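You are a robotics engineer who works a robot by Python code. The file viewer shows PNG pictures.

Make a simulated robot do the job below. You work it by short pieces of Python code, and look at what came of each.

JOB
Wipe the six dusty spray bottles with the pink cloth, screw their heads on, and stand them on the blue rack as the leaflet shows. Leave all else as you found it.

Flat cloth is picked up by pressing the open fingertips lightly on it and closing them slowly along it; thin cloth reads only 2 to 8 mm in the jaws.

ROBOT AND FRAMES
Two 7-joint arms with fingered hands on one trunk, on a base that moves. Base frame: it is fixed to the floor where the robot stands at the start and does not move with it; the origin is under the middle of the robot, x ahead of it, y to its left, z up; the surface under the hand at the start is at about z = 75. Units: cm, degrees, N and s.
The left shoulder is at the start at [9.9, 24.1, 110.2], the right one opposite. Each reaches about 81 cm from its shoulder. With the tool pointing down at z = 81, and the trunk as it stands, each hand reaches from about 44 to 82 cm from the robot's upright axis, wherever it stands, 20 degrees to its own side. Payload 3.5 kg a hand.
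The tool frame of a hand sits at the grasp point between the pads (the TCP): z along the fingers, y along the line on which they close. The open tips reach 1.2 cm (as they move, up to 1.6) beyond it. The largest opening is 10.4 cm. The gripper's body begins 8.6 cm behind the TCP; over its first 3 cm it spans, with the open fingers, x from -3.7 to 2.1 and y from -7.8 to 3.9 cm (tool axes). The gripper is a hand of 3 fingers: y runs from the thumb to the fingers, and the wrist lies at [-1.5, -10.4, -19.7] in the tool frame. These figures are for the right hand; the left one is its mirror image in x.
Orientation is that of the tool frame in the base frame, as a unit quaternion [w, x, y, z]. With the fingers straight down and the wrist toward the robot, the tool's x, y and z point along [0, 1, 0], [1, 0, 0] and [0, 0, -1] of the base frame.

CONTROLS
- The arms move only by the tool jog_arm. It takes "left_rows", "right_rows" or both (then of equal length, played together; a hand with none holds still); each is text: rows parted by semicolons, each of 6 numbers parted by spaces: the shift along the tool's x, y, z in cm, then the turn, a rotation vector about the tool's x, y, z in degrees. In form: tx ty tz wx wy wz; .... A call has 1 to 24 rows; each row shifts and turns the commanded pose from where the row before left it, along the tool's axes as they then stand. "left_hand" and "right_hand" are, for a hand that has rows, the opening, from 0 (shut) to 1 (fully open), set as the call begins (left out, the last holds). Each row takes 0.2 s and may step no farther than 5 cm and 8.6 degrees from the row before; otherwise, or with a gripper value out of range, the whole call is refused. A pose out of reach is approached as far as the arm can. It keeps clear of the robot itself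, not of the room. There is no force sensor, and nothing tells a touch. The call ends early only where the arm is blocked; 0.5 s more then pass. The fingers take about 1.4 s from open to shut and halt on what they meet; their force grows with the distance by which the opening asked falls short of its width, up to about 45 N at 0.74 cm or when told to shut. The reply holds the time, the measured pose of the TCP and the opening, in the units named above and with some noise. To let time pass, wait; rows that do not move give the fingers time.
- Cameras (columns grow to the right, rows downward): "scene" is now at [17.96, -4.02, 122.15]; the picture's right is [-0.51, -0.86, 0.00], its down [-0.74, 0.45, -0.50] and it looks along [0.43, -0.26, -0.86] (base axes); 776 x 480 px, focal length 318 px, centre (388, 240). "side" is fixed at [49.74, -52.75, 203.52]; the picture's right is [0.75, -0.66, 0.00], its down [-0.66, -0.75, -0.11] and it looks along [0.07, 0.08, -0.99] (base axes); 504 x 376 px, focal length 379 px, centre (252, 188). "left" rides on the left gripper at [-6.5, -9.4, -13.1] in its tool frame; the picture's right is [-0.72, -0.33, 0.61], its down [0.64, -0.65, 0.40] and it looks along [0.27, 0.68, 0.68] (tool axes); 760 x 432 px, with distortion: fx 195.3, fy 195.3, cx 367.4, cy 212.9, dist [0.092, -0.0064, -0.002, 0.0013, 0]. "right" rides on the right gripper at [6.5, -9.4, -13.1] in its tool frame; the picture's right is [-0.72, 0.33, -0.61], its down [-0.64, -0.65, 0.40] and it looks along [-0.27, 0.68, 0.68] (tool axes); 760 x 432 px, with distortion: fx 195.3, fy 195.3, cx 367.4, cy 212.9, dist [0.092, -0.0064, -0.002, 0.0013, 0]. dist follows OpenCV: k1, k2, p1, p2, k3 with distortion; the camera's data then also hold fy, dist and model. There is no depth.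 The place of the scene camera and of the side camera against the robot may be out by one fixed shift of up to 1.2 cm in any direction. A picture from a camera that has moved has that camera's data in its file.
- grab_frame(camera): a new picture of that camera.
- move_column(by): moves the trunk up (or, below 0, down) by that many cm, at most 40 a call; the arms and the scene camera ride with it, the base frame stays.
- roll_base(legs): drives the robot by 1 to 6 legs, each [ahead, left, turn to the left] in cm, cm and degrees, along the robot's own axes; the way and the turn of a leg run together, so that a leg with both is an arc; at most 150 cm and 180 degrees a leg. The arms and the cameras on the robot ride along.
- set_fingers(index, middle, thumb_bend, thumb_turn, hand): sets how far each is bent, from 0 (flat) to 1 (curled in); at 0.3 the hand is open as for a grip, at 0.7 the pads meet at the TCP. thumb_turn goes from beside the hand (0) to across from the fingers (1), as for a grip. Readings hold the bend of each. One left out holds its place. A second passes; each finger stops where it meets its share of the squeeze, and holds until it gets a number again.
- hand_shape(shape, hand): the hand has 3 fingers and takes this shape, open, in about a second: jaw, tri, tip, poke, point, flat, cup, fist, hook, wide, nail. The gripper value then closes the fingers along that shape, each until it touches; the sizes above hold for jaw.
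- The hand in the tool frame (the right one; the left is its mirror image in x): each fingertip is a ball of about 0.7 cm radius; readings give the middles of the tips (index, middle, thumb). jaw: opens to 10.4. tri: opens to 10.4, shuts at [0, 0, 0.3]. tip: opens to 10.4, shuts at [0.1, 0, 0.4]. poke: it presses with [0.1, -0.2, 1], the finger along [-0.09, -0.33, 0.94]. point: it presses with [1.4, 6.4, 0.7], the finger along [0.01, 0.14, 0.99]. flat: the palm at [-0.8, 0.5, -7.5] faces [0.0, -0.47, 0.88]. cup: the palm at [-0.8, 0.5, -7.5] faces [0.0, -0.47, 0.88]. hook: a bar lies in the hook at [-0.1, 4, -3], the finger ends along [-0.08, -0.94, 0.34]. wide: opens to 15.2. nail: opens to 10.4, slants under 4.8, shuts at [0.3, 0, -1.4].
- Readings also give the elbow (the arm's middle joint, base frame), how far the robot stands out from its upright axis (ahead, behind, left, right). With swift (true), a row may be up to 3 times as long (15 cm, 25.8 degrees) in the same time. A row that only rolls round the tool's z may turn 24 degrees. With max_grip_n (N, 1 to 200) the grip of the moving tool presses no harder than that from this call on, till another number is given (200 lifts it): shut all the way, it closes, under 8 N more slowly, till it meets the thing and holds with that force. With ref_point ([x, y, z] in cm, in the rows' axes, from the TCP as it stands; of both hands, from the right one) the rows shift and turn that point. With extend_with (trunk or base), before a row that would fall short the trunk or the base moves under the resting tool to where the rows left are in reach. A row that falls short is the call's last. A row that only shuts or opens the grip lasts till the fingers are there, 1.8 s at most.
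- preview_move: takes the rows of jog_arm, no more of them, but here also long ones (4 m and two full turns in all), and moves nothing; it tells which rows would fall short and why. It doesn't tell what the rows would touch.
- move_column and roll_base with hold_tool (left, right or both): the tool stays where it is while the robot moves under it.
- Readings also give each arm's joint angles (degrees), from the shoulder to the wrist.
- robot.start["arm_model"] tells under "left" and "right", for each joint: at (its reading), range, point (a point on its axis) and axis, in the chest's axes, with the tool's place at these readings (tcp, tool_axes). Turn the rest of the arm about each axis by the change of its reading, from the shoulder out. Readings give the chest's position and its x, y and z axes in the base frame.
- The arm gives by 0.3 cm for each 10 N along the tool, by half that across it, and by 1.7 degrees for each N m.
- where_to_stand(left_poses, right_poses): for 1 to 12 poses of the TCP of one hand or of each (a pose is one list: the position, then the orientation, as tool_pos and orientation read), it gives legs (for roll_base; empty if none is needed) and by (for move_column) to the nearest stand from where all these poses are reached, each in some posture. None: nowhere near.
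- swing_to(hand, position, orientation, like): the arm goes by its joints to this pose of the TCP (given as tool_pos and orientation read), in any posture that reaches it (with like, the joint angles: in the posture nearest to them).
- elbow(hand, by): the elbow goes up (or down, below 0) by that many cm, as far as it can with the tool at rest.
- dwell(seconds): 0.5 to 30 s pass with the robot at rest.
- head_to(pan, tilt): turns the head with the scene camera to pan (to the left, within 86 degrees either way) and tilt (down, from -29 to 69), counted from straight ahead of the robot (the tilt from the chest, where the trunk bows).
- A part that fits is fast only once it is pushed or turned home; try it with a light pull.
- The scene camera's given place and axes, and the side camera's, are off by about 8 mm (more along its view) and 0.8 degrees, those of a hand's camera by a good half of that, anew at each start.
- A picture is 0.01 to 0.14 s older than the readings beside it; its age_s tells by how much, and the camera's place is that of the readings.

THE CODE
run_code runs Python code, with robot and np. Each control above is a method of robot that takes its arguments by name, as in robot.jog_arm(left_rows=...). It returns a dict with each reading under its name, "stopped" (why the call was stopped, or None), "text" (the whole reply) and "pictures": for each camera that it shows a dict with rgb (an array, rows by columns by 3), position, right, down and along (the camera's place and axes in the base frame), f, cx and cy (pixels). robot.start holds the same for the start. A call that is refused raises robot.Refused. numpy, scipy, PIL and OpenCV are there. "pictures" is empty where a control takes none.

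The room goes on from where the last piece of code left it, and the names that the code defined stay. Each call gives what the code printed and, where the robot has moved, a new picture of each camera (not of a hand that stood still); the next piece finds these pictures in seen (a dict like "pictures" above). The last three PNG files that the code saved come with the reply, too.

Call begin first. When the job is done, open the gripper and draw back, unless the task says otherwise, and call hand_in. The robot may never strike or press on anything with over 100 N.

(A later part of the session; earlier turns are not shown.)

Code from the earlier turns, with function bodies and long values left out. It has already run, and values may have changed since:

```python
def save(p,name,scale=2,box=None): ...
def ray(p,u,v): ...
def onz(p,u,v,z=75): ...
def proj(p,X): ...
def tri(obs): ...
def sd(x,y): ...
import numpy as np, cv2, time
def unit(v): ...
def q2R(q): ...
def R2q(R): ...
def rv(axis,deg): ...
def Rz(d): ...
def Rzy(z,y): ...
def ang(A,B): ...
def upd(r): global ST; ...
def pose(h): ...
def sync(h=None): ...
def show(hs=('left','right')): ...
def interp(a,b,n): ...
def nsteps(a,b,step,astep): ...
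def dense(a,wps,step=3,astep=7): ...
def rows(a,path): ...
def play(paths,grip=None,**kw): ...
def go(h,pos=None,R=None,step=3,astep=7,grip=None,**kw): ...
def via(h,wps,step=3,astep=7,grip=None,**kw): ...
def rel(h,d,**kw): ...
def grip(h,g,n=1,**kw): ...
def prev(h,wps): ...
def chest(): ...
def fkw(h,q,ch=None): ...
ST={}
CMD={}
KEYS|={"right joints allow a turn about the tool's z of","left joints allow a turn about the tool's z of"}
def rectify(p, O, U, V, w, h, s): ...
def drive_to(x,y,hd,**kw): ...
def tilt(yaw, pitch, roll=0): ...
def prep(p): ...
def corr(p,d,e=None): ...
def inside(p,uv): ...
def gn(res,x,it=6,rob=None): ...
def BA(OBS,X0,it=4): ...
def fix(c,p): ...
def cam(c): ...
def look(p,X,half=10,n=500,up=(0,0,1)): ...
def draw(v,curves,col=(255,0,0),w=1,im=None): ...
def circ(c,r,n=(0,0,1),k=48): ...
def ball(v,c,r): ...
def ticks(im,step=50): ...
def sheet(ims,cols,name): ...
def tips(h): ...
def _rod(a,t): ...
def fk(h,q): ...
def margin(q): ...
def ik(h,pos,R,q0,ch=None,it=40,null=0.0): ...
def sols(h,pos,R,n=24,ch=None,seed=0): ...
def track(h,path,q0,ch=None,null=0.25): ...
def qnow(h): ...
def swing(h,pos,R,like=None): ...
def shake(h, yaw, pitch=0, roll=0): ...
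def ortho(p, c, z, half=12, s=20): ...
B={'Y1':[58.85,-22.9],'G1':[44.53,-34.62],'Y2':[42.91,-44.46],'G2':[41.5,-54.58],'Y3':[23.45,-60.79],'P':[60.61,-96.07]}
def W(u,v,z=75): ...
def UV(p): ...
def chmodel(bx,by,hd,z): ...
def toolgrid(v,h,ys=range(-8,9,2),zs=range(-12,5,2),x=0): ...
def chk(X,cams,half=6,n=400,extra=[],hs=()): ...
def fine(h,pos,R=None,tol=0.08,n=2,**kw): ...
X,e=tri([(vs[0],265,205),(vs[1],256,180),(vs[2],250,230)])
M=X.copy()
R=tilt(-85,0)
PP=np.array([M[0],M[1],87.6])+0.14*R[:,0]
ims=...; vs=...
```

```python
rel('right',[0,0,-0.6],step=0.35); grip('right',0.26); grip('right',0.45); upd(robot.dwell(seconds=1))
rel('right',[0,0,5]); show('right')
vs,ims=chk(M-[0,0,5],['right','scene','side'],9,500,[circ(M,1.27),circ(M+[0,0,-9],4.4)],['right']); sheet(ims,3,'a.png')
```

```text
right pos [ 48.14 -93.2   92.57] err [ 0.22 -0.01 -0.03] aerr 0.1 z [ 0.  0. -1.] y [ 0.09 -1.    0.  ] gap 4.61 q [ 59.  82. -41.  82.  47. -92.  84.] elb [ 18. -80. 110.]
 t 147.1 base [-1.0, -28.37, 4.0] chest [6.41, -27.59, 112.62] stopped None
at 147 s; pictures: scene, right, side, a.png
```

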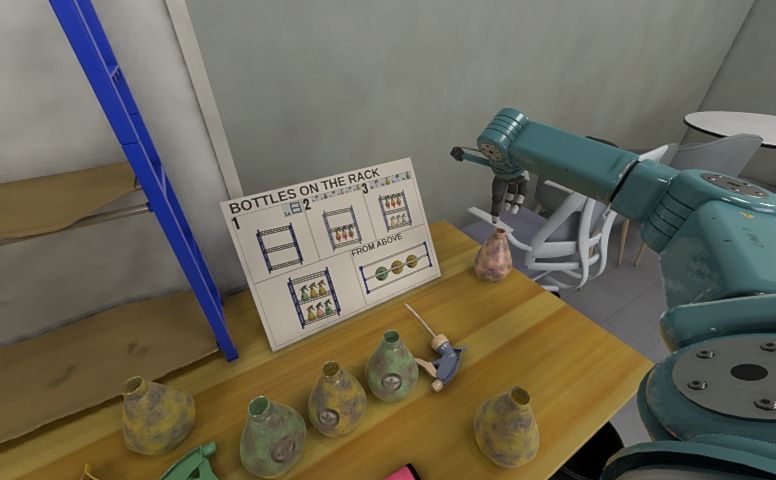

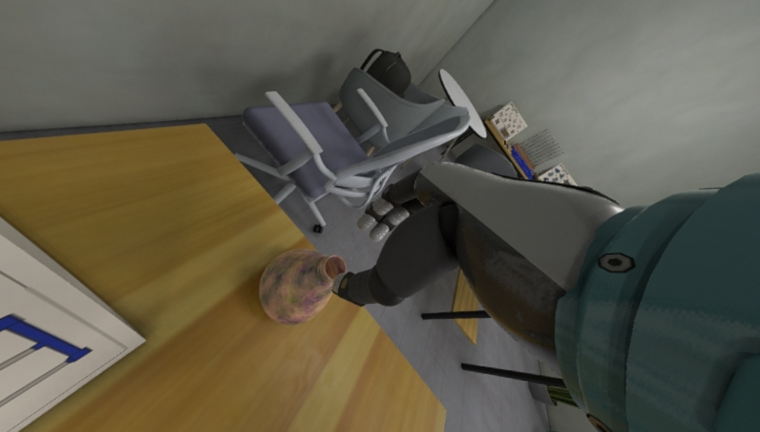

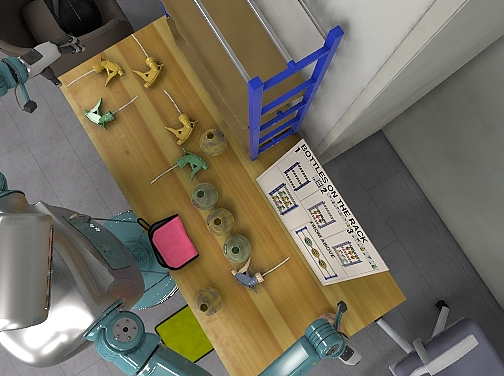

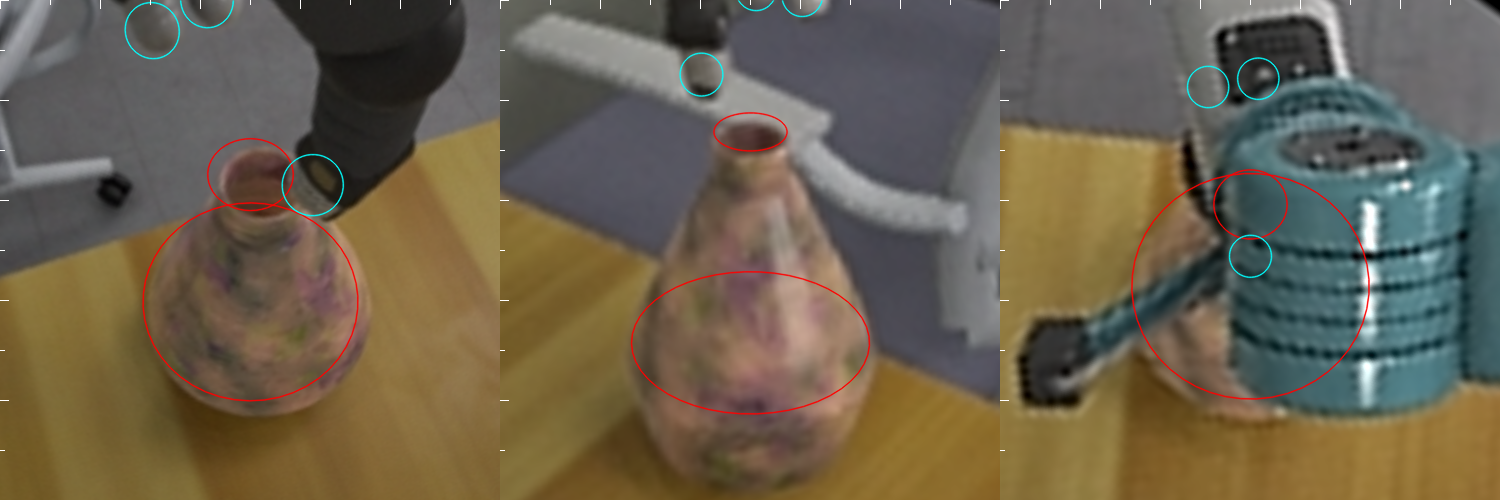

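```python
X,e=tri([(vs[0],259,185),(vs[1],252,137)]); print(X,e, onz(vs[0],259,185,88.3),onz(vs[1],252,137,88.3))
M=X.copy(); M[2]=88.3
PP=np.array([M[0],M[1],87.6])+0.14*R[:,0]
fine('right',PP+[0,0,2]); fine('right',PP,step=1.5)
grip('right',0.28); grip('right',0.2); print(ST['right_finger_gap'],ST['right_fingertips'])
tgt=W(107,21,87.6); R2=tilt(-60,0)
a=CMD['right'][0]
via('right',[(a+[0,0,0.8],R),(tgt+[0,0,0.8],R2),(tgt,R2)],step=2.0)
print(ST['right_finger_gap'],ST['right_fingertips'])
vs,ims=chk(tgt-[0,0,5],['right','scene'],9,500,[circ(tgt+[0,0,0.7],1.27),circ(tgt+[0,0,-8.3],4.4)],['right'])
grip('right',0.26); grip('right',0.45); rel('right',[0,0,8]); show('right')
vs,ims2=chk(tgt-[0,0,5],['right','scene'],9,500,[circ(tgt+[0,0,0.7],1.27),circ(tgt+[0,0,-8.3],4.4)],['right']); sheet(ims+ims2,2,'a.png')
```

```text
[ 47.59 -92.91  88.2 ] [0.12 0.12] [ 47.71 -92.74  88.3 ] [ 47.5  -92.92  88.3 ]
2.11 [[0.57, 1.65, 0.45], [-1.14, 1.8, 0.24], [-0.05, -1.7, 0.23]]
2.0 [[0.57, 1.65, 0.45], [-1.06, 1.69, 0.4], [-0.06, -1.95, 0.25]]
right pos [ 35.76 -77.41  95.85] err [-0.03 -0.15  0.25] aerr 0.2 z [-0. -0. -1.] y [ 0.5  -0.87  0.  ] gap 4.53 q [ 52. 121. -48. 138.  65. -73. 100.] elb [  5. -79. 124.]
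 t 159.1 base [-1.0, -28.37, 4.0] chest [6.38, -27.65, 112.68] stopped None
at 159 s; pictures: scene, right, side, a.png
```

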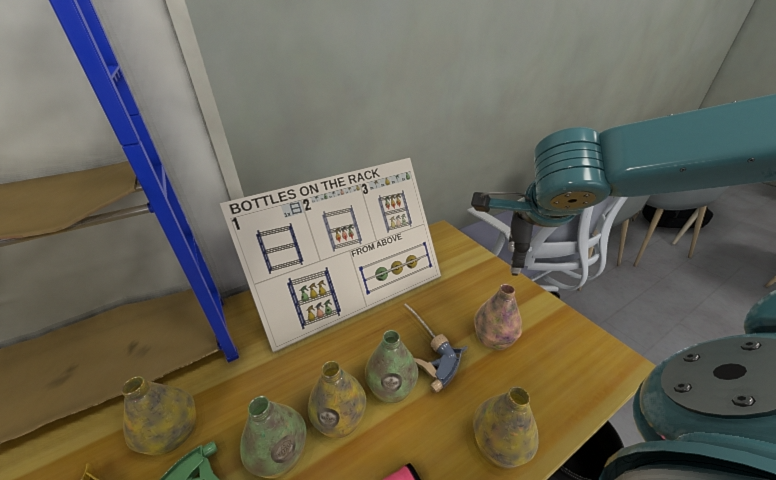

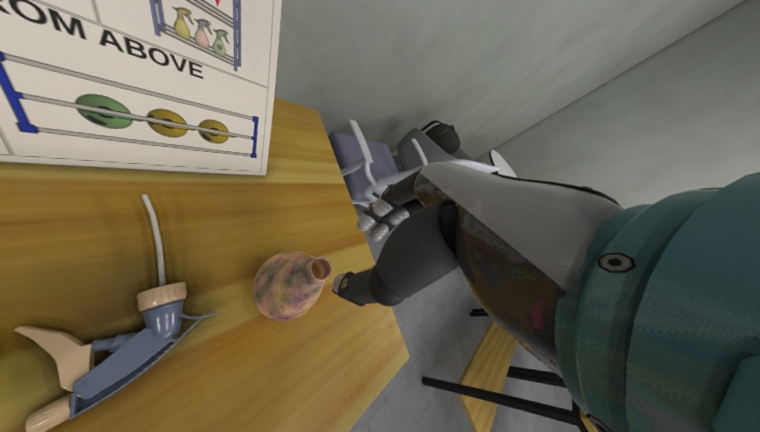

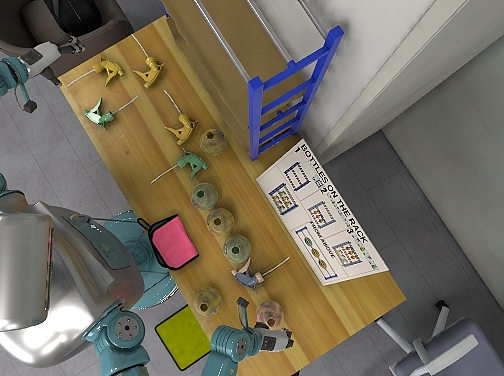

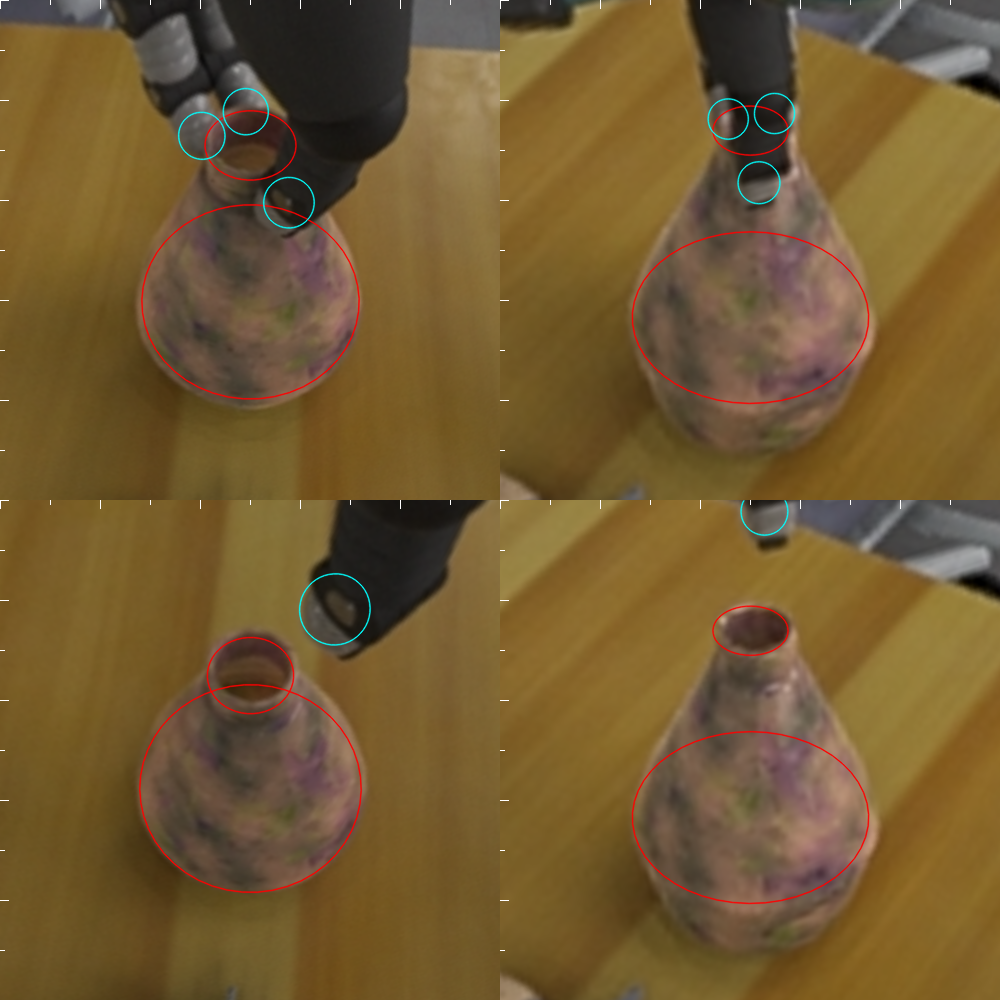

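```python
B['P']=list(tgt[:2])
r=upd(robot.move_column(by=16)); sync(); show()
drive_to(-13,-27,-9); robot.head_to(pan=-5,tilt=58); show()
CC=W(70.8,5.3,76.5); print(CC)
R=tilt(-99,0)
s=sols('left',CC,R,12); print([(np.round(q),round(m),np.round(e)) for q,m,e in s[:4]])
print(prev('left',[([28,-25,105],tilt(-60,0)),(CC+[0,0,12],R),(CC,R)]))
```

```text
left pos [ 41.35  12.42 121.75] err [0. 0. 0.] aerr 0.0 z [ 0.26  0.05 -0.97] y [0.94 0.2  0.26] gap 10.35 q [ 50.  80. -20. 130.  61. -82.  50.] elb [  6.  26. 126.]
right pos [ 35.86 -77.28 111.52] err [0. 0. 0.] aerr 0.0 z [-0. -0. -1.] y [ 0.5  -0.87  0.  ] gap 4.53 q [ 38. 110. -38. 131.  64. -81.  99.] elb [  5. -81. 137.]
 t 161.6 base [-1.0, -28.37, 4.0] chest [1.7, -27.89, 128.51] stopped None
base [-12.28, -26.71, -8.9] None
left pos [ 37.86   3.14 121.91] err [0. 0. 0.] aerr 0.0 z [ 0.26 -0.   -0.97] y [ 0.97 -0.02  0.26] gap 10.35 q [ 50.  80. -20. 130.  61. -82.  50.] elb [  7.  24. 126.]
right pos [ 12.13 -82.87 111.66] err [0. 0. 0.] aerr 0.0 z [ 0. -0. -1.] y [ 0.29 -0.96  0.  ] gap 4.53 q [ 38. 110. -38. 131.  64. -81.  99.] elb [-19. -79. 137.]
 t 163.8 base [-12.28, -26.71, -8.9] chest [-9.92, -27.19, 128.56] stopped None
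[ 25.88 -39.07  76.5 ]
[(array([  41.,    5.,  -67.,   62., -115.,   50.,  128.]), 28, array([ 23.,  24., -22.])), (array([  66.,    5., -115.,   62.,  108.,  -23.,  -49.]), 28, array([ 29.,  24., -13.])), (array([ 30.,  -2., -44.,  62.,  48., -62., -61.]), 21, array([ 19.,  21., -25.])), (array([  75.,   -1., -134.,   62.,  -31.,   14.,  108.]), 13, array([ 31.,  21., -10.]))]
every row is in reach
left fingertips at the last pose, as now bent (base frame): [[24.3, -44.7, 76.2], [25.9, -45.0, 76.1], [26.7, -33.2, 76.3]]
at 165 s; pictures: scene, right, left, side
```

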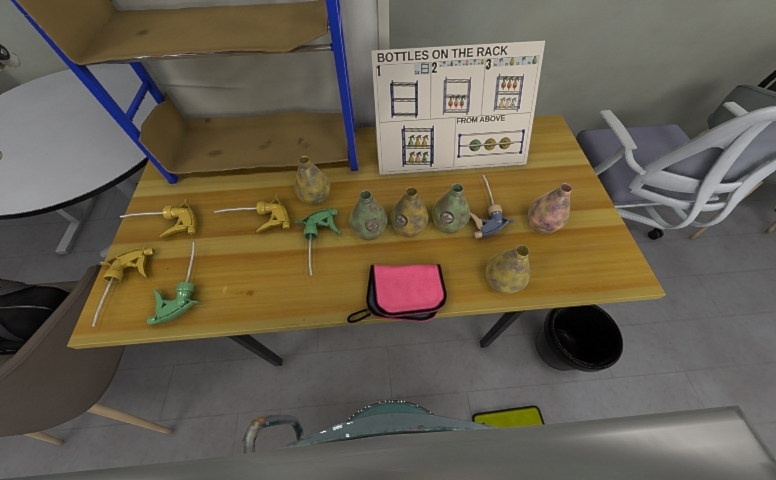

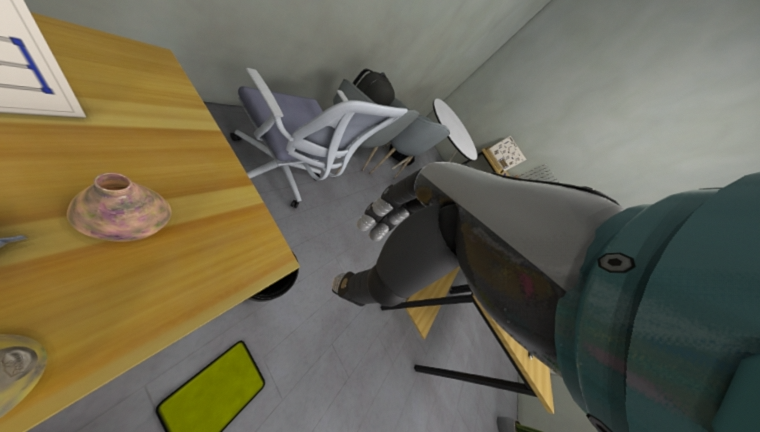

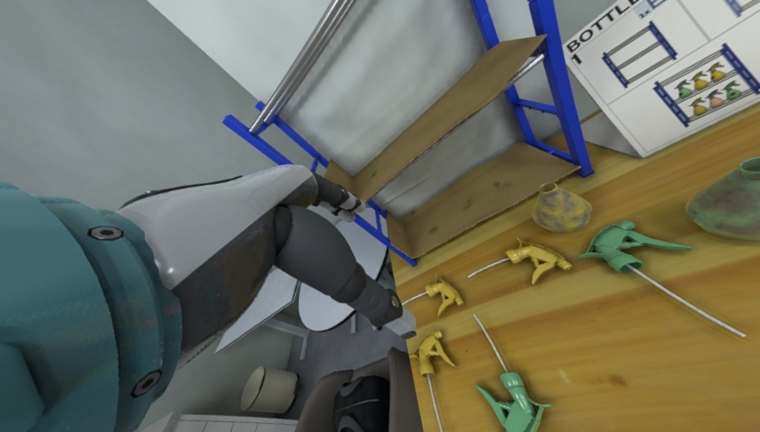

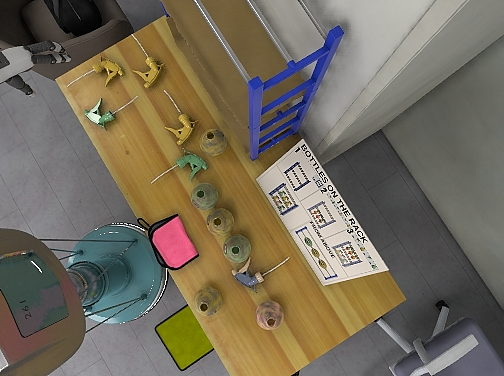

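```python
CLOTH0=dict(scene=cam('scene'),side=cam('side'))
via('left',[([28,-25,105],tilt(-60,0)),(CC+[0,0,10],R)],grip=0.7,max_grip_n=200)
go('right',[20,-66,102],tilt(0,30))
fine('left',[CC[0],CC[1],79.5]); show()
for z in (78.6,78.2,77.9,77.6,77.3,77.0):
    c=CMD['left'][0]; off=c[2]-79.5 if z==78.6 else off
    go('left',[c[0],c[1],z+off]); print(z,ST['left_tool_pos'],ST['left_fingertips'])
    if ST['left_tool_pos'][2]-z>0.25: break
vs,ims=chk(CC,['left','scene','right'],11,500,[],['left']); sheet(ims,3,'a.png')
```

```text
NOTE ['right hand out of reach, approached as far as the arm can: row 5 (row 5: joint 4 at its end (1 is at the shoulder); short by 1.8 cm and 7.0 degrees)']
left pos [ 25.87 -39.09  79.55] err [-0.22 -0.02  0.03] aerr 0.4 z [-0.01 -0.   -1.  ] y [-0.16 -0.99  0.  ] gap 6.98 q [ 44.   9. -70.  70.  67. -52. -45.] elb [ 16.  -5. 106.]
right pos [ 14.72 -77.29 108.42] err [ -5.28 -11.29   6.42] aerr 52.2 z [ 0.17 -0.07 -0.98] y [ 0.64 -0.75  0.16] gap 4.53 q [ 39. 113. -52. 144.  37. -62. 104.] elb [-20. -79. 137.]
 t 172.8 base [-12.28, -26.71, -9.0] chest [-9.92, -27.17, 128.56] stopped None
78.6 [25.83, -38.98, 78.73] [[-0.62, 4.4, 0.38], [1.05, 4.24, 0.45], [0.01, -4.36, 0.29]]
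78.2 [25.96, -39.11, 78.33] [[-0.62, 4.4, 0.38], [1.05, 4.24, 0.45], [0.01, -4.36, 0.29]]
77.9 [25.89, -39.15, 77.97] [[-0.62, 4.4, 0.38], [1.05, 4.24, 0.45], [0.01, -4.36, 0.29]]
77.6 [25.92, -39.0, 77.61] [[-0.62, 4.4, 0.38], [1.05, 4.24, 0.45], [0.01, -4.36, 0.29]]
77.3 [25.85, -38.84, 77.29] [[-0.62, 4.4, 0.38], [1.05, 4.24, 0.45], [0.01, -4.36, 0.29]]
77.0 [25.93, -38.94, 77.17] [[-0.62, 4.4, 0.38], [1.05, 4.24, 0.45], [0.01, -4.36, 0.29]]
at 176 s; pictures: scene, right, left, side, a.png
```

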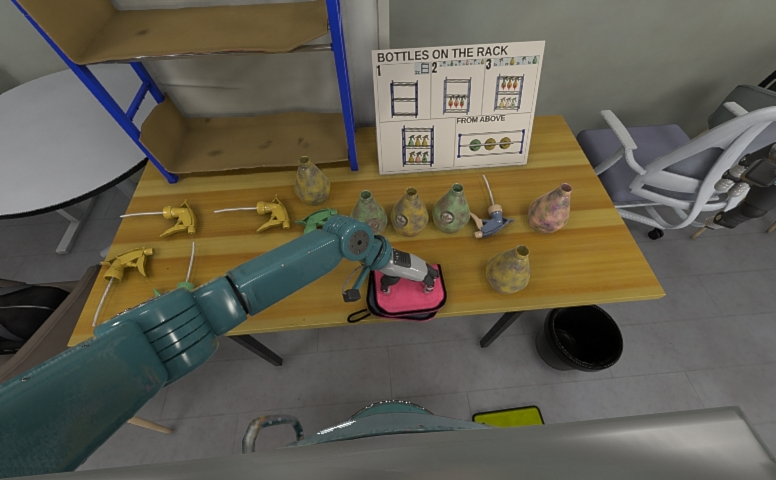

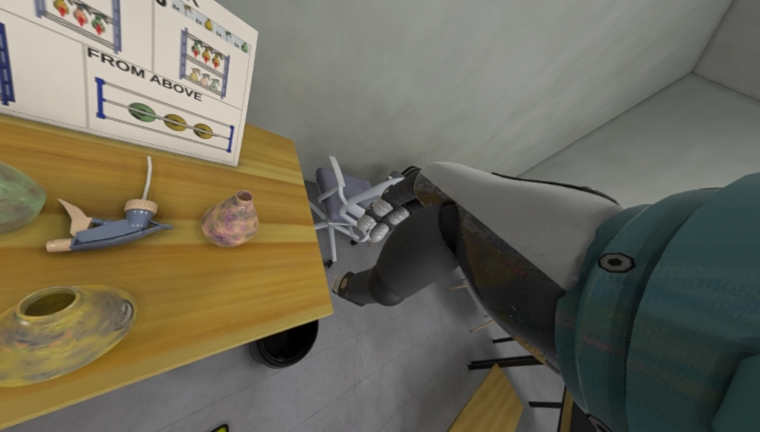

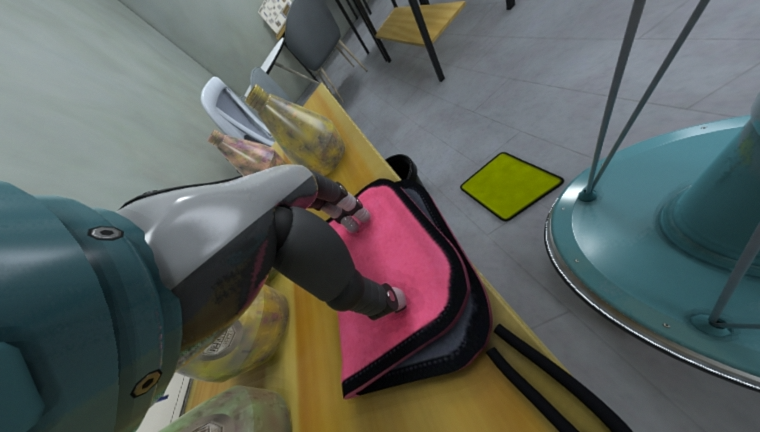

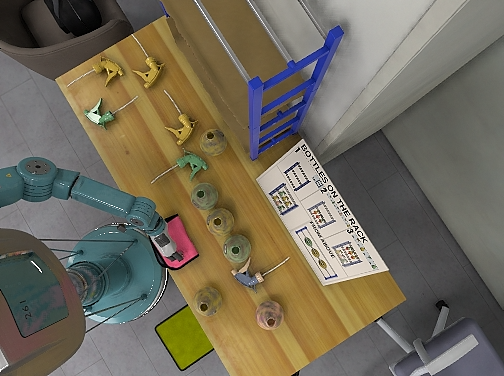

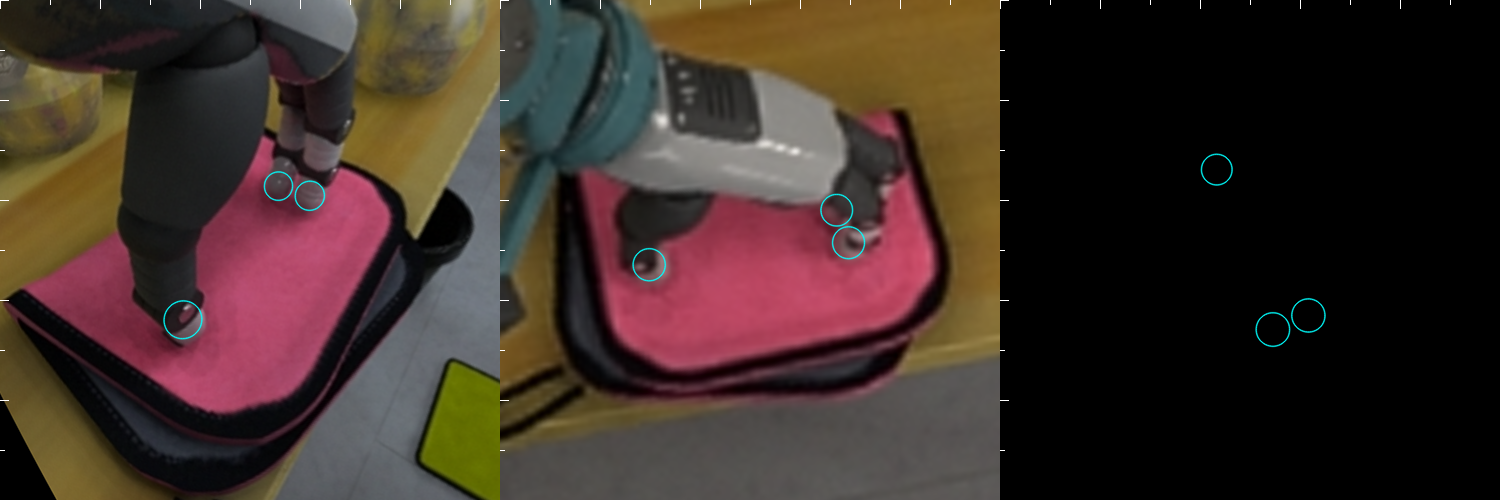

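```python
def play(paths,grip=None,**kw):
    n=max(len(p) for p in paths.values())
    paths={h:list(p)+[p[-1]]*(n-len(p)) for h,p in paths.items()}
    nch=int(np.ceil(n/24)); sz=int(np.ceil(n/nch))
    for i in range(0,n,sz):
        a=dict(kw)
        for h,p in paths.items():
            a[h+'_rows']=rows(CMD[h],p[i:i+sz])
            if grip and h in grip and i==0: a[h+'_hand']=float(grip[h])
        r=upd(robot.jog_arm(**a))
        for h,p in paths.items(): CMD[h]=p[i:i+sz][-1]
        extra=[l for l in r['text'].split('\n') if l.split(':')[0] not in KEYS]
        if extra: print('NOTE',extra)
        if r['stopped'] or any('out of reach' in l for l in extra):
            print('STOPPED',r['stopped'])
            for h in paths: sync(h)
            raise Halt('move ended short')
    return True
class Halt(Exception): pass
sync('right')
for z in (76.8,76.6):
    c=CMD['left'][0]; go('left',[c[0],c[1],z+off]); print(z,ST['left_tool_pos'],ST['left_fingertips'])
ims=[]
for g in (0.62,0.54,0.45):
    grip('left',g); print(g,ST['left_tool_pos'],ST['left_finger_gap'],ST['left_fingertips'])
    vs,i2=chk(CC,['left','scene'],11,450,[],['left']); ims+=i2
sheet(ims[0::2]+ims[1::2],3,'a.png')
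```

```text
76.8 [25.83, -39.03, 76.95] [[-0.62, 4.4, 0.38], [1.05, 4.24, 0.45], [0.01, -4.36, 0.29]]
76.6 [25.91, -38.99, 76.79] [[-0.62, 4.4, 0.38], [1.05, 4.24, 0.45], [0.01, -4.36, 0.29]]
0.62 [25.9, -38.99, 76.74] 3.15 [[-0.7, 1.81, 0.11], [1.15, 2.25, 0.26], [-0.19, -0.77, -0.09]]
0.54 [25.91, -38.99, 76.79] 5.09 [[-0.56, 3.16, 0.44], [1.09, 3.45, 0.36], [-0.01, -2.92, 0.22]]
0.45 [25.91, -38.98, 76.8] 4.4 [[-0.64, 2.73, 0.3], [1.04, 2.96, 0.3], [0.08, -2.51, 0.25]]
at 181 s; pictures: scene, left, side, a.png
```

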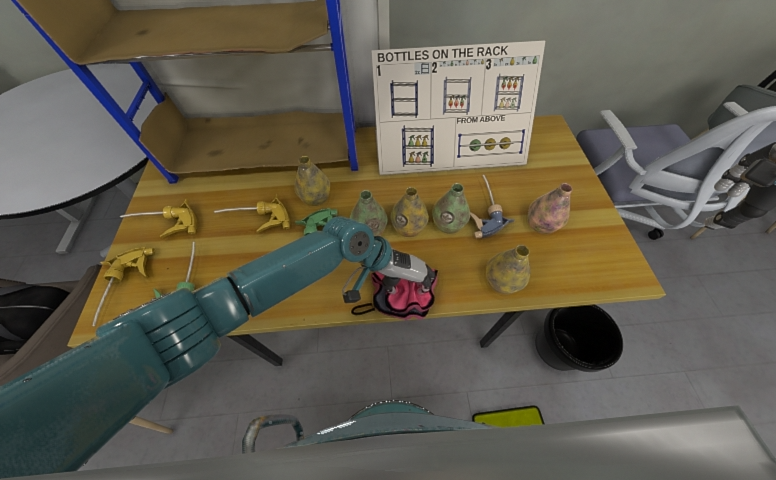

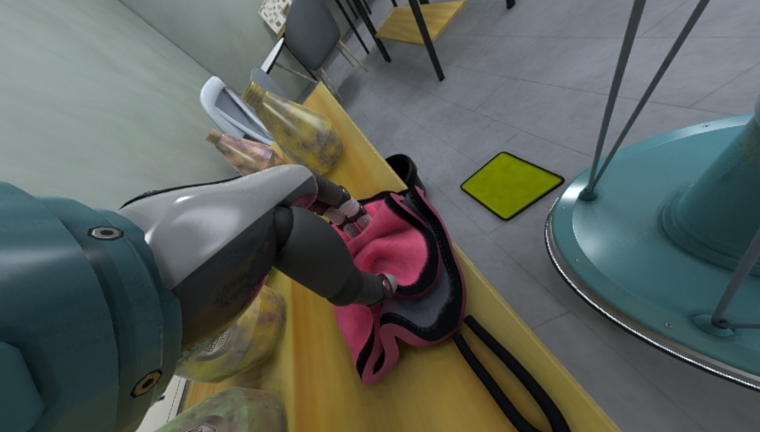

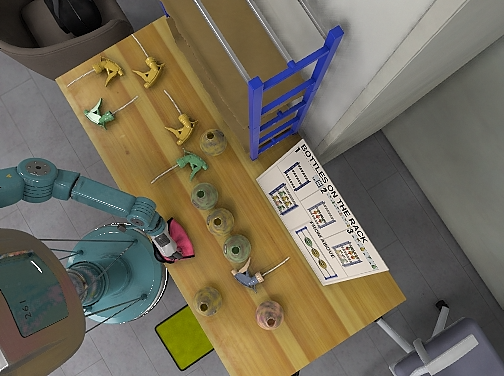

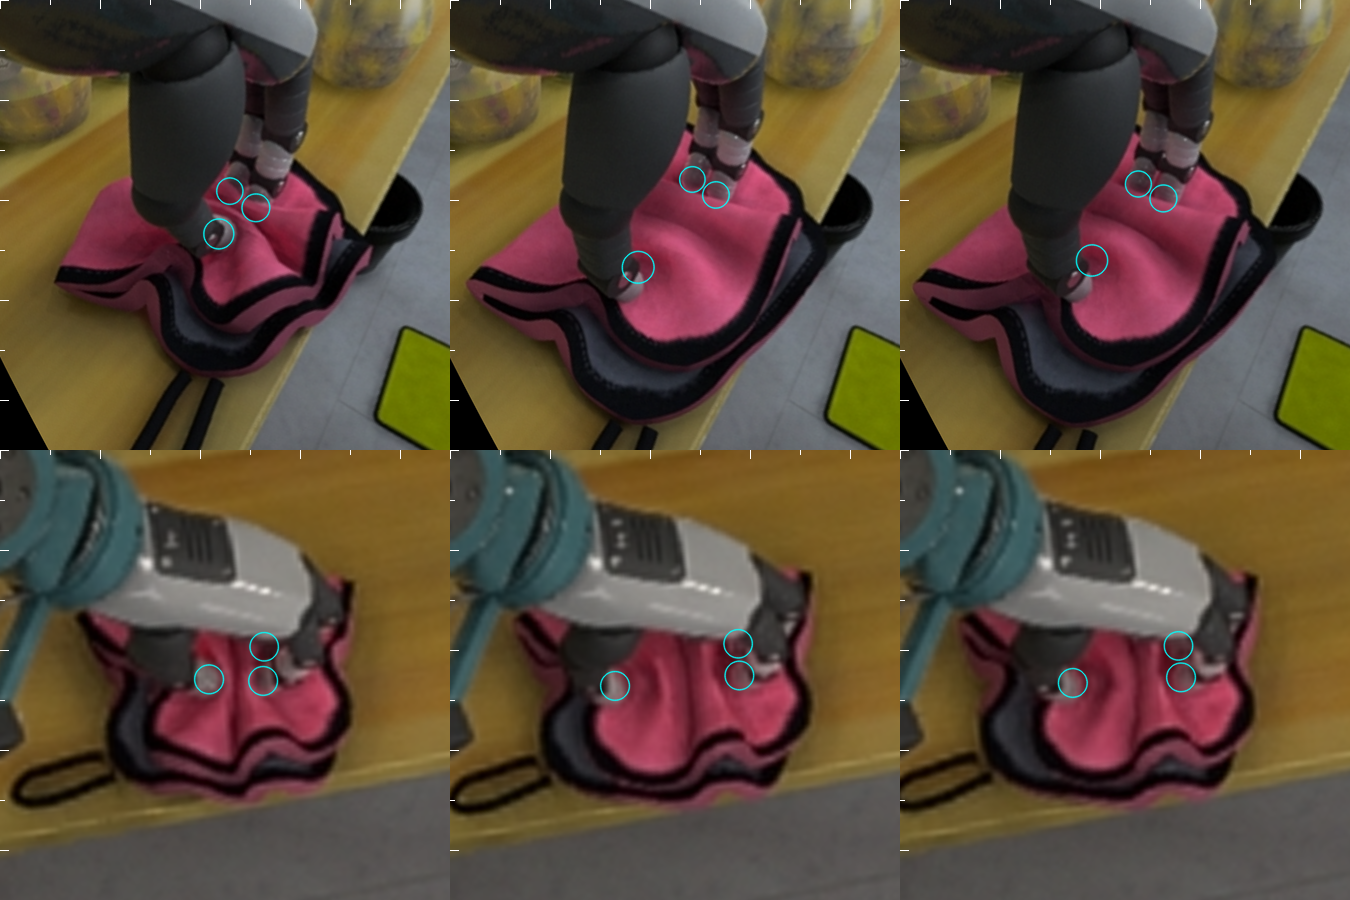

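```python
grip('left',0.0); upd(robot.dwell(seconds=1)); print(ST['left_tool_pos'],ST['left_finger_gap'],ST['left_fingertips'])
vs,ims=chk(CC,['left','scene'],11,450,[],['left'])
via('left',[(CMD['left'][0]+[0.5,0,3],None),(CMD['left'][0]+[4,0,12],None)],step=1.5); print(ST['left_tool_pos'],ST['left_finger_gap'],ST['left_fingertips'])
upd(robot.dwell(seconds=1.5)); print(ST['left_tool_pos'],ST['left_finger_gap'],ST['left_fingertips'])
vs,i2=chk(pose('left')[0],['left','scene'],11,450,[],['left']); sheet(ims+i2,2,'a.png')
```

```text
[26.0, -39.03, 76.8] 0.8 [[-0.72, 1.21, 0.45], [1.02, 1.12, 0.42], [-0.33, -0.6, 0.03]]
[29.88, -38.89, 88.78] 0.48 [[-0.67, 1.29, 0.45], [1.02, 0.89, 0.44], [-0.38, -0.49, 0.07]]
[29.87, -38.91, 88.76] 0.48 [[-0.67, 1.29, 0.45], [1.02, 0.89, 0.44], [-0.38, -0.49, 0.07]]
at 187 s; pictures: scene, left, side, a.png
```

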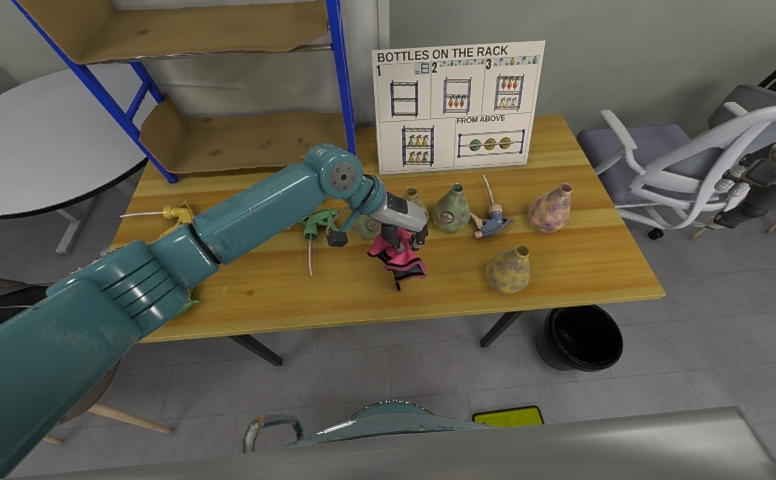

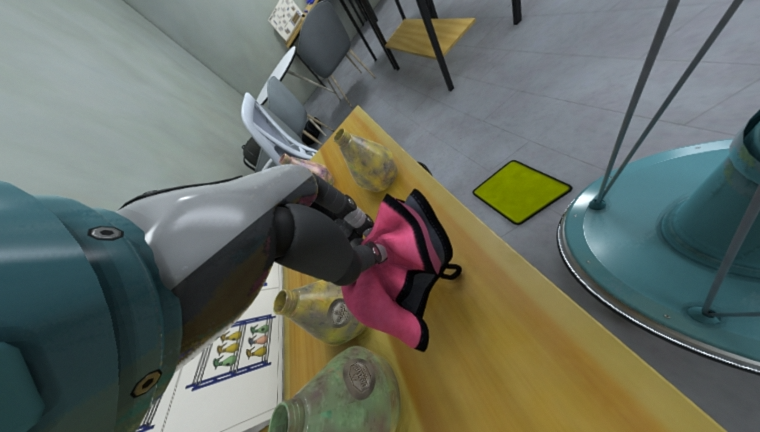

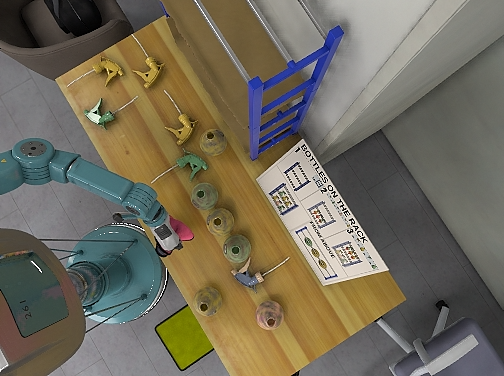

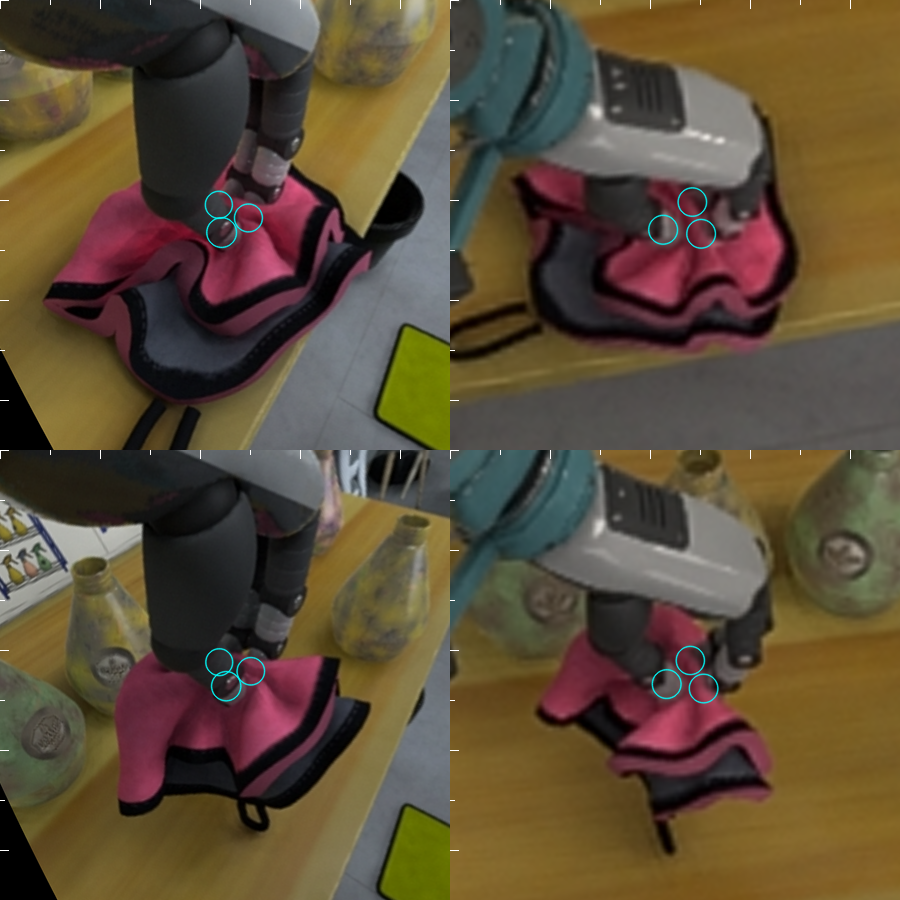

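```python
sync('right')
STN=W(78,10); print(STN, UV(ST['robot x, y, heading'][:2]))
for zc in (120,128.5,138):
    ch=chmodel(-12.28,-26.71,-8.9,zc)
    q0=sols('right',STN+[0,0,12.6],tilt(20,0),10,ch)
    print(zc,[(np.round(q),round(m)) for q,m,e in q0[:3]])
    for q,m,e in q0[:2]:
        out=[]
        for sgn in (1,-1):
            ys=np.arange(20,20+sgn*200,sgn*10)
            Q,Er=track('right',[(STN+[0,0,12.6],tilt(y,0)) for y in ys],q,ch)
            ok=(Er<0.2)&(np.array([margin(x) for x in Q])>3); n=np.argmin(ok) if not ok.all() else len(ok)
            out.append(ys[n-1])
        print('   yaw range',out)
    for pit in (30,50,70):
        o=[]
        for yaw in range(-180,61,30):
            d=Rz(yaw)@np.array([1.,0,0])
            s=sols('left',STN-5*d+[0,0,6],shake('left',yaw,pit),4,ch)
            o.append((yaw,round(s[0][1]) if s else None))
        print('   left pitch',pit,o)
```

```text
[ 29.41 -46.91  75.  ] [ 64.5  -34.32]
120 [(array([ 20.,  15., -19., 125.,  22., -93.,   2.]), 19), (array([  52.,   48.,  -63.,  125., -144.,   70., -139.]), 19)]
   yaw range [np.int64(210), np.int64(-60)]
   yaw range [np.int64(40), np.int64(-170)]
   left pitch 30 [(-180, None), (-150, None), (-120, 46), (-90, 43), (-60, 28), (-30, None), (0, None), (30, None), (60, None)]
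   left pitch 50 [(-180, None), (-150, 29), (-120, 27), (-90, 40), (-60, 21), (-30, None), (0, None), (30, None), (60, None)]
   left pitch 70 [(-180, None), (-150, 28), (-120, 25), (-90, 22), (-60, None), (-30, None), (0, None), (30, None), (60, None)]
128.5 [(array([ 11.,  11., -17., 110.,  18., -76.,  -7.]), 34), (array([  45.,   44.,  -70.,  110., -151.,   56., -140.]), 13), (array([  65.,   46.,  -96.,  110., -152.,   48., -122.]), 12)]
   yaw range [np.int64(210), np.int64(-90)]
   yaw range [np.int64(50), np.int64(10)]
   left pitch 30 [(-180, None), (-150, None), (-120, 30), (-90, 33), (-60, 25), (-30, None), (0, None), (30, None), (60, None)]
   left pitch 50 [(-180, None), (-150, None), (-120, 31), (-90, None), (-60, None), (-30, None), (0, None), (30, None), (60, None)]
   left pitch 70 [(-180, None), (-150, None), (-120, 23), (-90, 21), (-60, None), (-30, None), (0, None), (30, None), (60, None)]
138 [(array([  8.,   8., -16.,  90.,  18., -58., -15.]), 31), (array([  37.,   36.,  -73.,   90., -156.,   41., -142.]), 8), (array([   7.,    4.,  -12.,   90., -163.,   59.,  160.]), 1)]
   yaw range [np.int64(120), np.int64(-130)]
   yaw range [np.int64(50), np.int64(20)]
   left pitch 30 [(-180, None), (-150, None), (-120, None), (-90, None), (-60, None), (-30, None), (0, None), (30, None), (60, None)]
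   left pitch 50 [(-180, None), (-150, None), (-120, None), (-90, 17), (-60, None), (-30, None), (0, None), (30, None), (60, None)]
   left pitch 70 [(-180, None), (-150, None), (-120, None), (-90, None), (-60, None), (-30, None), (0, None), (30, None), (60, None)]
at 187 s; pictures: none, as the robot has not moved
```

```python
go('left',W(45,8,98),tilt(-70,0),step=2.5)
go('right',W(98,12,104),tilt(-30,10)); 
r=upd(robot.move_column(by=-8,hold_tool='both')); sync(); show()
M=np.array(B['G1']+[88.3]); R=tilt(50,0); PP=np.array([M[0],M[1],87.6])+0.14*R[:,0]
wps=[(W(85,18,100),tilt(20,0)),(PP+[0,0,6],R)]
print(prev('right',wps+[(PP,R)]))
via('right',wps,grip=0.45); fine('right',PP+[0,0,3]); show()
vs,ims=chk(M,['right','scene','side'],4,400,[circ(M,1.27)],['right']); sheet(ims,3,'a.png')
```

```text
left pos [ 32.37 -13.91  97.92] err [0. 0. 0.] aerr 0.0 z [-0.  0. -1.] y [ 0.34 -0.94 -0.  ] gap 0.34 q [ 55.  61. -46. 123.  82. -69.  -9.] elb [ 15.  19. 111.]
right pos [ 28.26 -67.03 103.99] err [0. 0. 0.] aerr 0.0 z [ 0.15 -0.09 -0.98] y [ 0.85 -0.49  0.17] gap 4.53 q [ 53.  68. -38. 136.  40. -95.  71.] elb [ -3. -80. 113.]
 t 196.3 base [-12.28, -26.71, -9.0] chest [-8.11, -27.47, 120.74] stopped None
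every row is in reach
right fingertips at the last pose, as now bent (base frame): [[46.1, -31.9, 87.2], [47.4, -33.0, 87.2], [42.6, -37.0, 87.3]]
left pos [ 32.35 -13.92  97.9 ] err [-0.02 -0.01 -0.02] aerr 0.0 z [-0.  0. -1.] y [ 0.34 -0.94 -0.  ] gap 0.34 q [ 56.  61. -45. 123.  83. -69.  -8.] elb [ 15.  19. 111.]
right pos [ 44.37 -34.48  90.64] err [-0.01 -0.04 -0.1 ] aerr 0.2 z [ 0.  0. -1.] y [0.65 0.76 0.  ] gap 4.53 q [ 68.  12. -60.  72.  62. -64. -10.] elb [ 16. -60. 106.]
 t 201.4 base [-12.28, -26.71, -9.0] chest [-8.04, -27.49, 120.46] stopped None
at 202 s; pictures: scene, right, left, side, a.png
```

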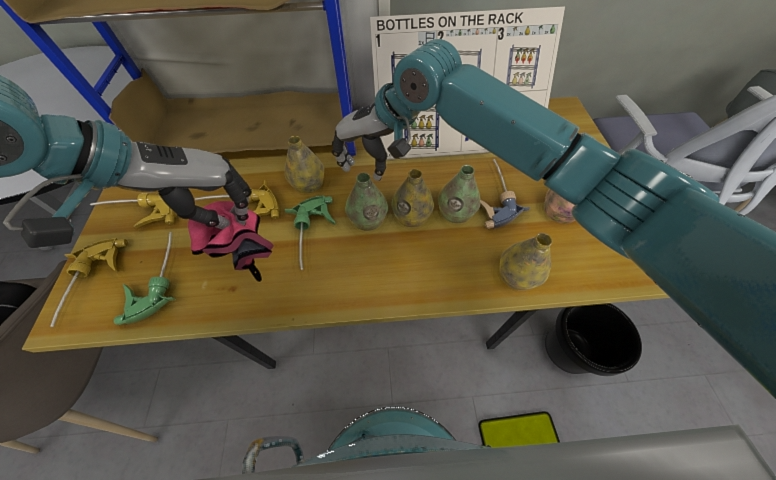

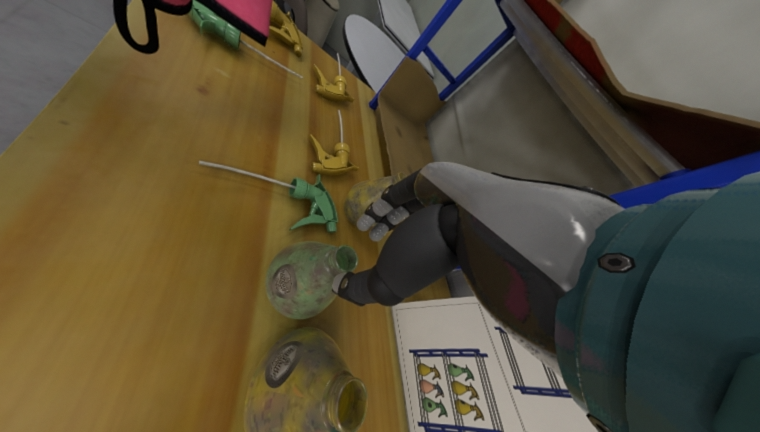

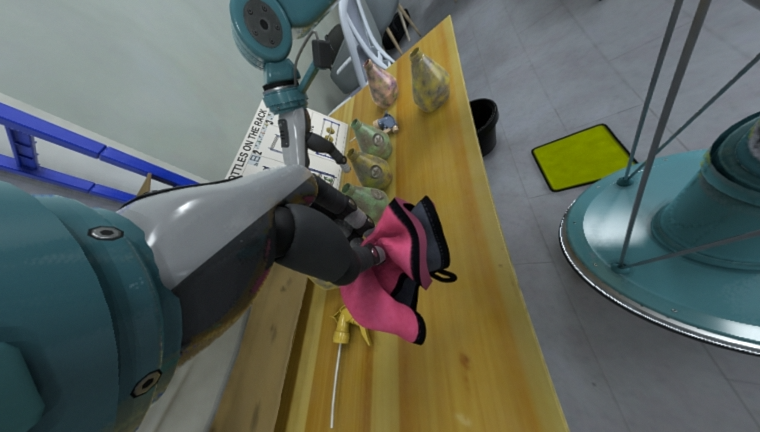

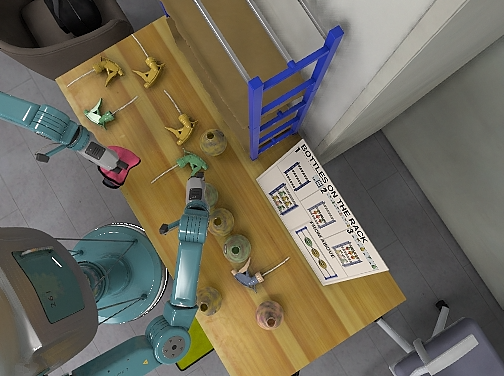

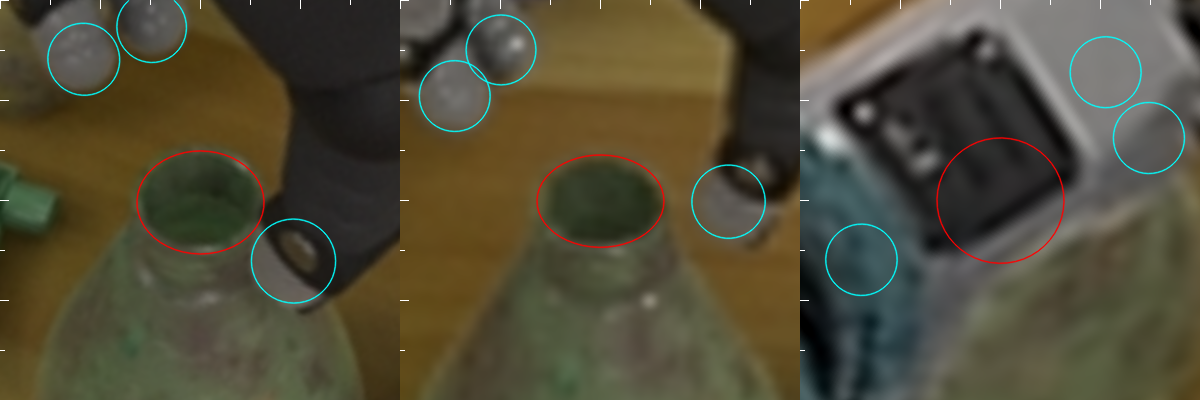

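```python
ZN=87.6
def neckpose(xy,yaw,z=ZN):
    R=tilt(yaw,0); return np.array([xy[0],xy[1],z])+0.14*R[:,0],R
def neck_grab(xy,yaw,g=0.2,z=ZN):
    p,R=neckpose(xy,yaw,z); fine('right',p,R,step=1.5)
    grip('right',0.28); grip('right',g); print('neck',ST['right_finger_gap'],ST['right_fingertips'])
def neck_carry(pts,lift=0.8,step=2.0):
    a,Ra=CMD['right']; off=a-pose('right')[0]
    w=[(a+[0,0,lift],Ra)]+[(neckpose(xy,yaw)[0]+[0,0,lift],neckpose(xy,yaw)[1]) for xy,yaw in pts]
    p,R=neckpose(*pts[-1]); w.append((p,R))
    via('right',w,step=step); print('carried',ST['right_tool_pos'],ST['right_finger_gap'],ST['right_fingertips'])
def neck_release(up=5):
    grip('right',0.26); grip('right',0.45)
    if up: rel('right',[0,0,up])
STN=W(67,9.5)
neck_grab(B['G1'],50)
neck_carry([(W(63.5,15),55),(STN,60)]); neck_release(4)
# left camera low, looking at the bottle
Rl=shake('left',-99,35)
print(prev('left',[(W(52,9.5,86),Rl)]))
go('left',W(52,9.5,88),Rl,step=2,astep=5); upd(robot.dwell(seconds=1)); show()
PROF=np.array([[0,3.0],[0.5,3.45],[2,4.05],[3.5,4.5],[4.3,4.55],[5.2,4.4],[7,3.6],[9,2.7],[11,1.8],[11.6,1.5],[11.7,1.27],[13.3,1.27]])
def rings(xy,z0=75): return [circ([xy[0],xy[1],z0+z],r) for z,r in PROF]
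vs,ims=chk(STN+[0,0,6.5],['left','scene','right'],9,550,[],['left']); sheet(ims+[draw(v,rings(STN)) for v in vs],3,'a.png')
```

```text
neck 2.14 [[0.59, 1.52, 0.29], [-1.11, 1.99, 0.37], [0.02, -1.53, 0.22]]
carried [30.47, -36.08, 87.71] 2.07 [[0.54, 1.47, 0.4], [-1.11, 1.99, 0.37], [-0.07, -1.64, 0.19]]
every row is in reach
left fingertips at the last pose, as now bent (base frame): [[34.1, -22.1, 86.3], [34.0, -21.0, 85.0], [32.4, -21.1, 86.1]]
left pos [ 33.02 -21.05  87.99] err [ 0.08  0.09 -0.01] aerr 0.3 z [-0.13 -0.81 -0.57] y [ 0.99 -0.16  0.  ] gap 0.28 q [ 15.  52. -35. 117.  57. -26.  55.] elb [  6.  18. 101.]
right pos [ 30.55 -36.04  91.6 ] err [ 0.05 -0.15  0.  ] aerr 0.4 z [-0. -0. -1.] y [ 0.51  0.86 -0.  ] gap 4.53 q [ 58.  29. -60. 110.  61. -72.  -1.] elb [ 11. -68. 104.]
 t 215.7 base [-12.28, -26.71, -9.0] chest [-8.04, -27.49, 120.46] stopped None
at 216 s; pictures: scene, right, left, side, a.png
```

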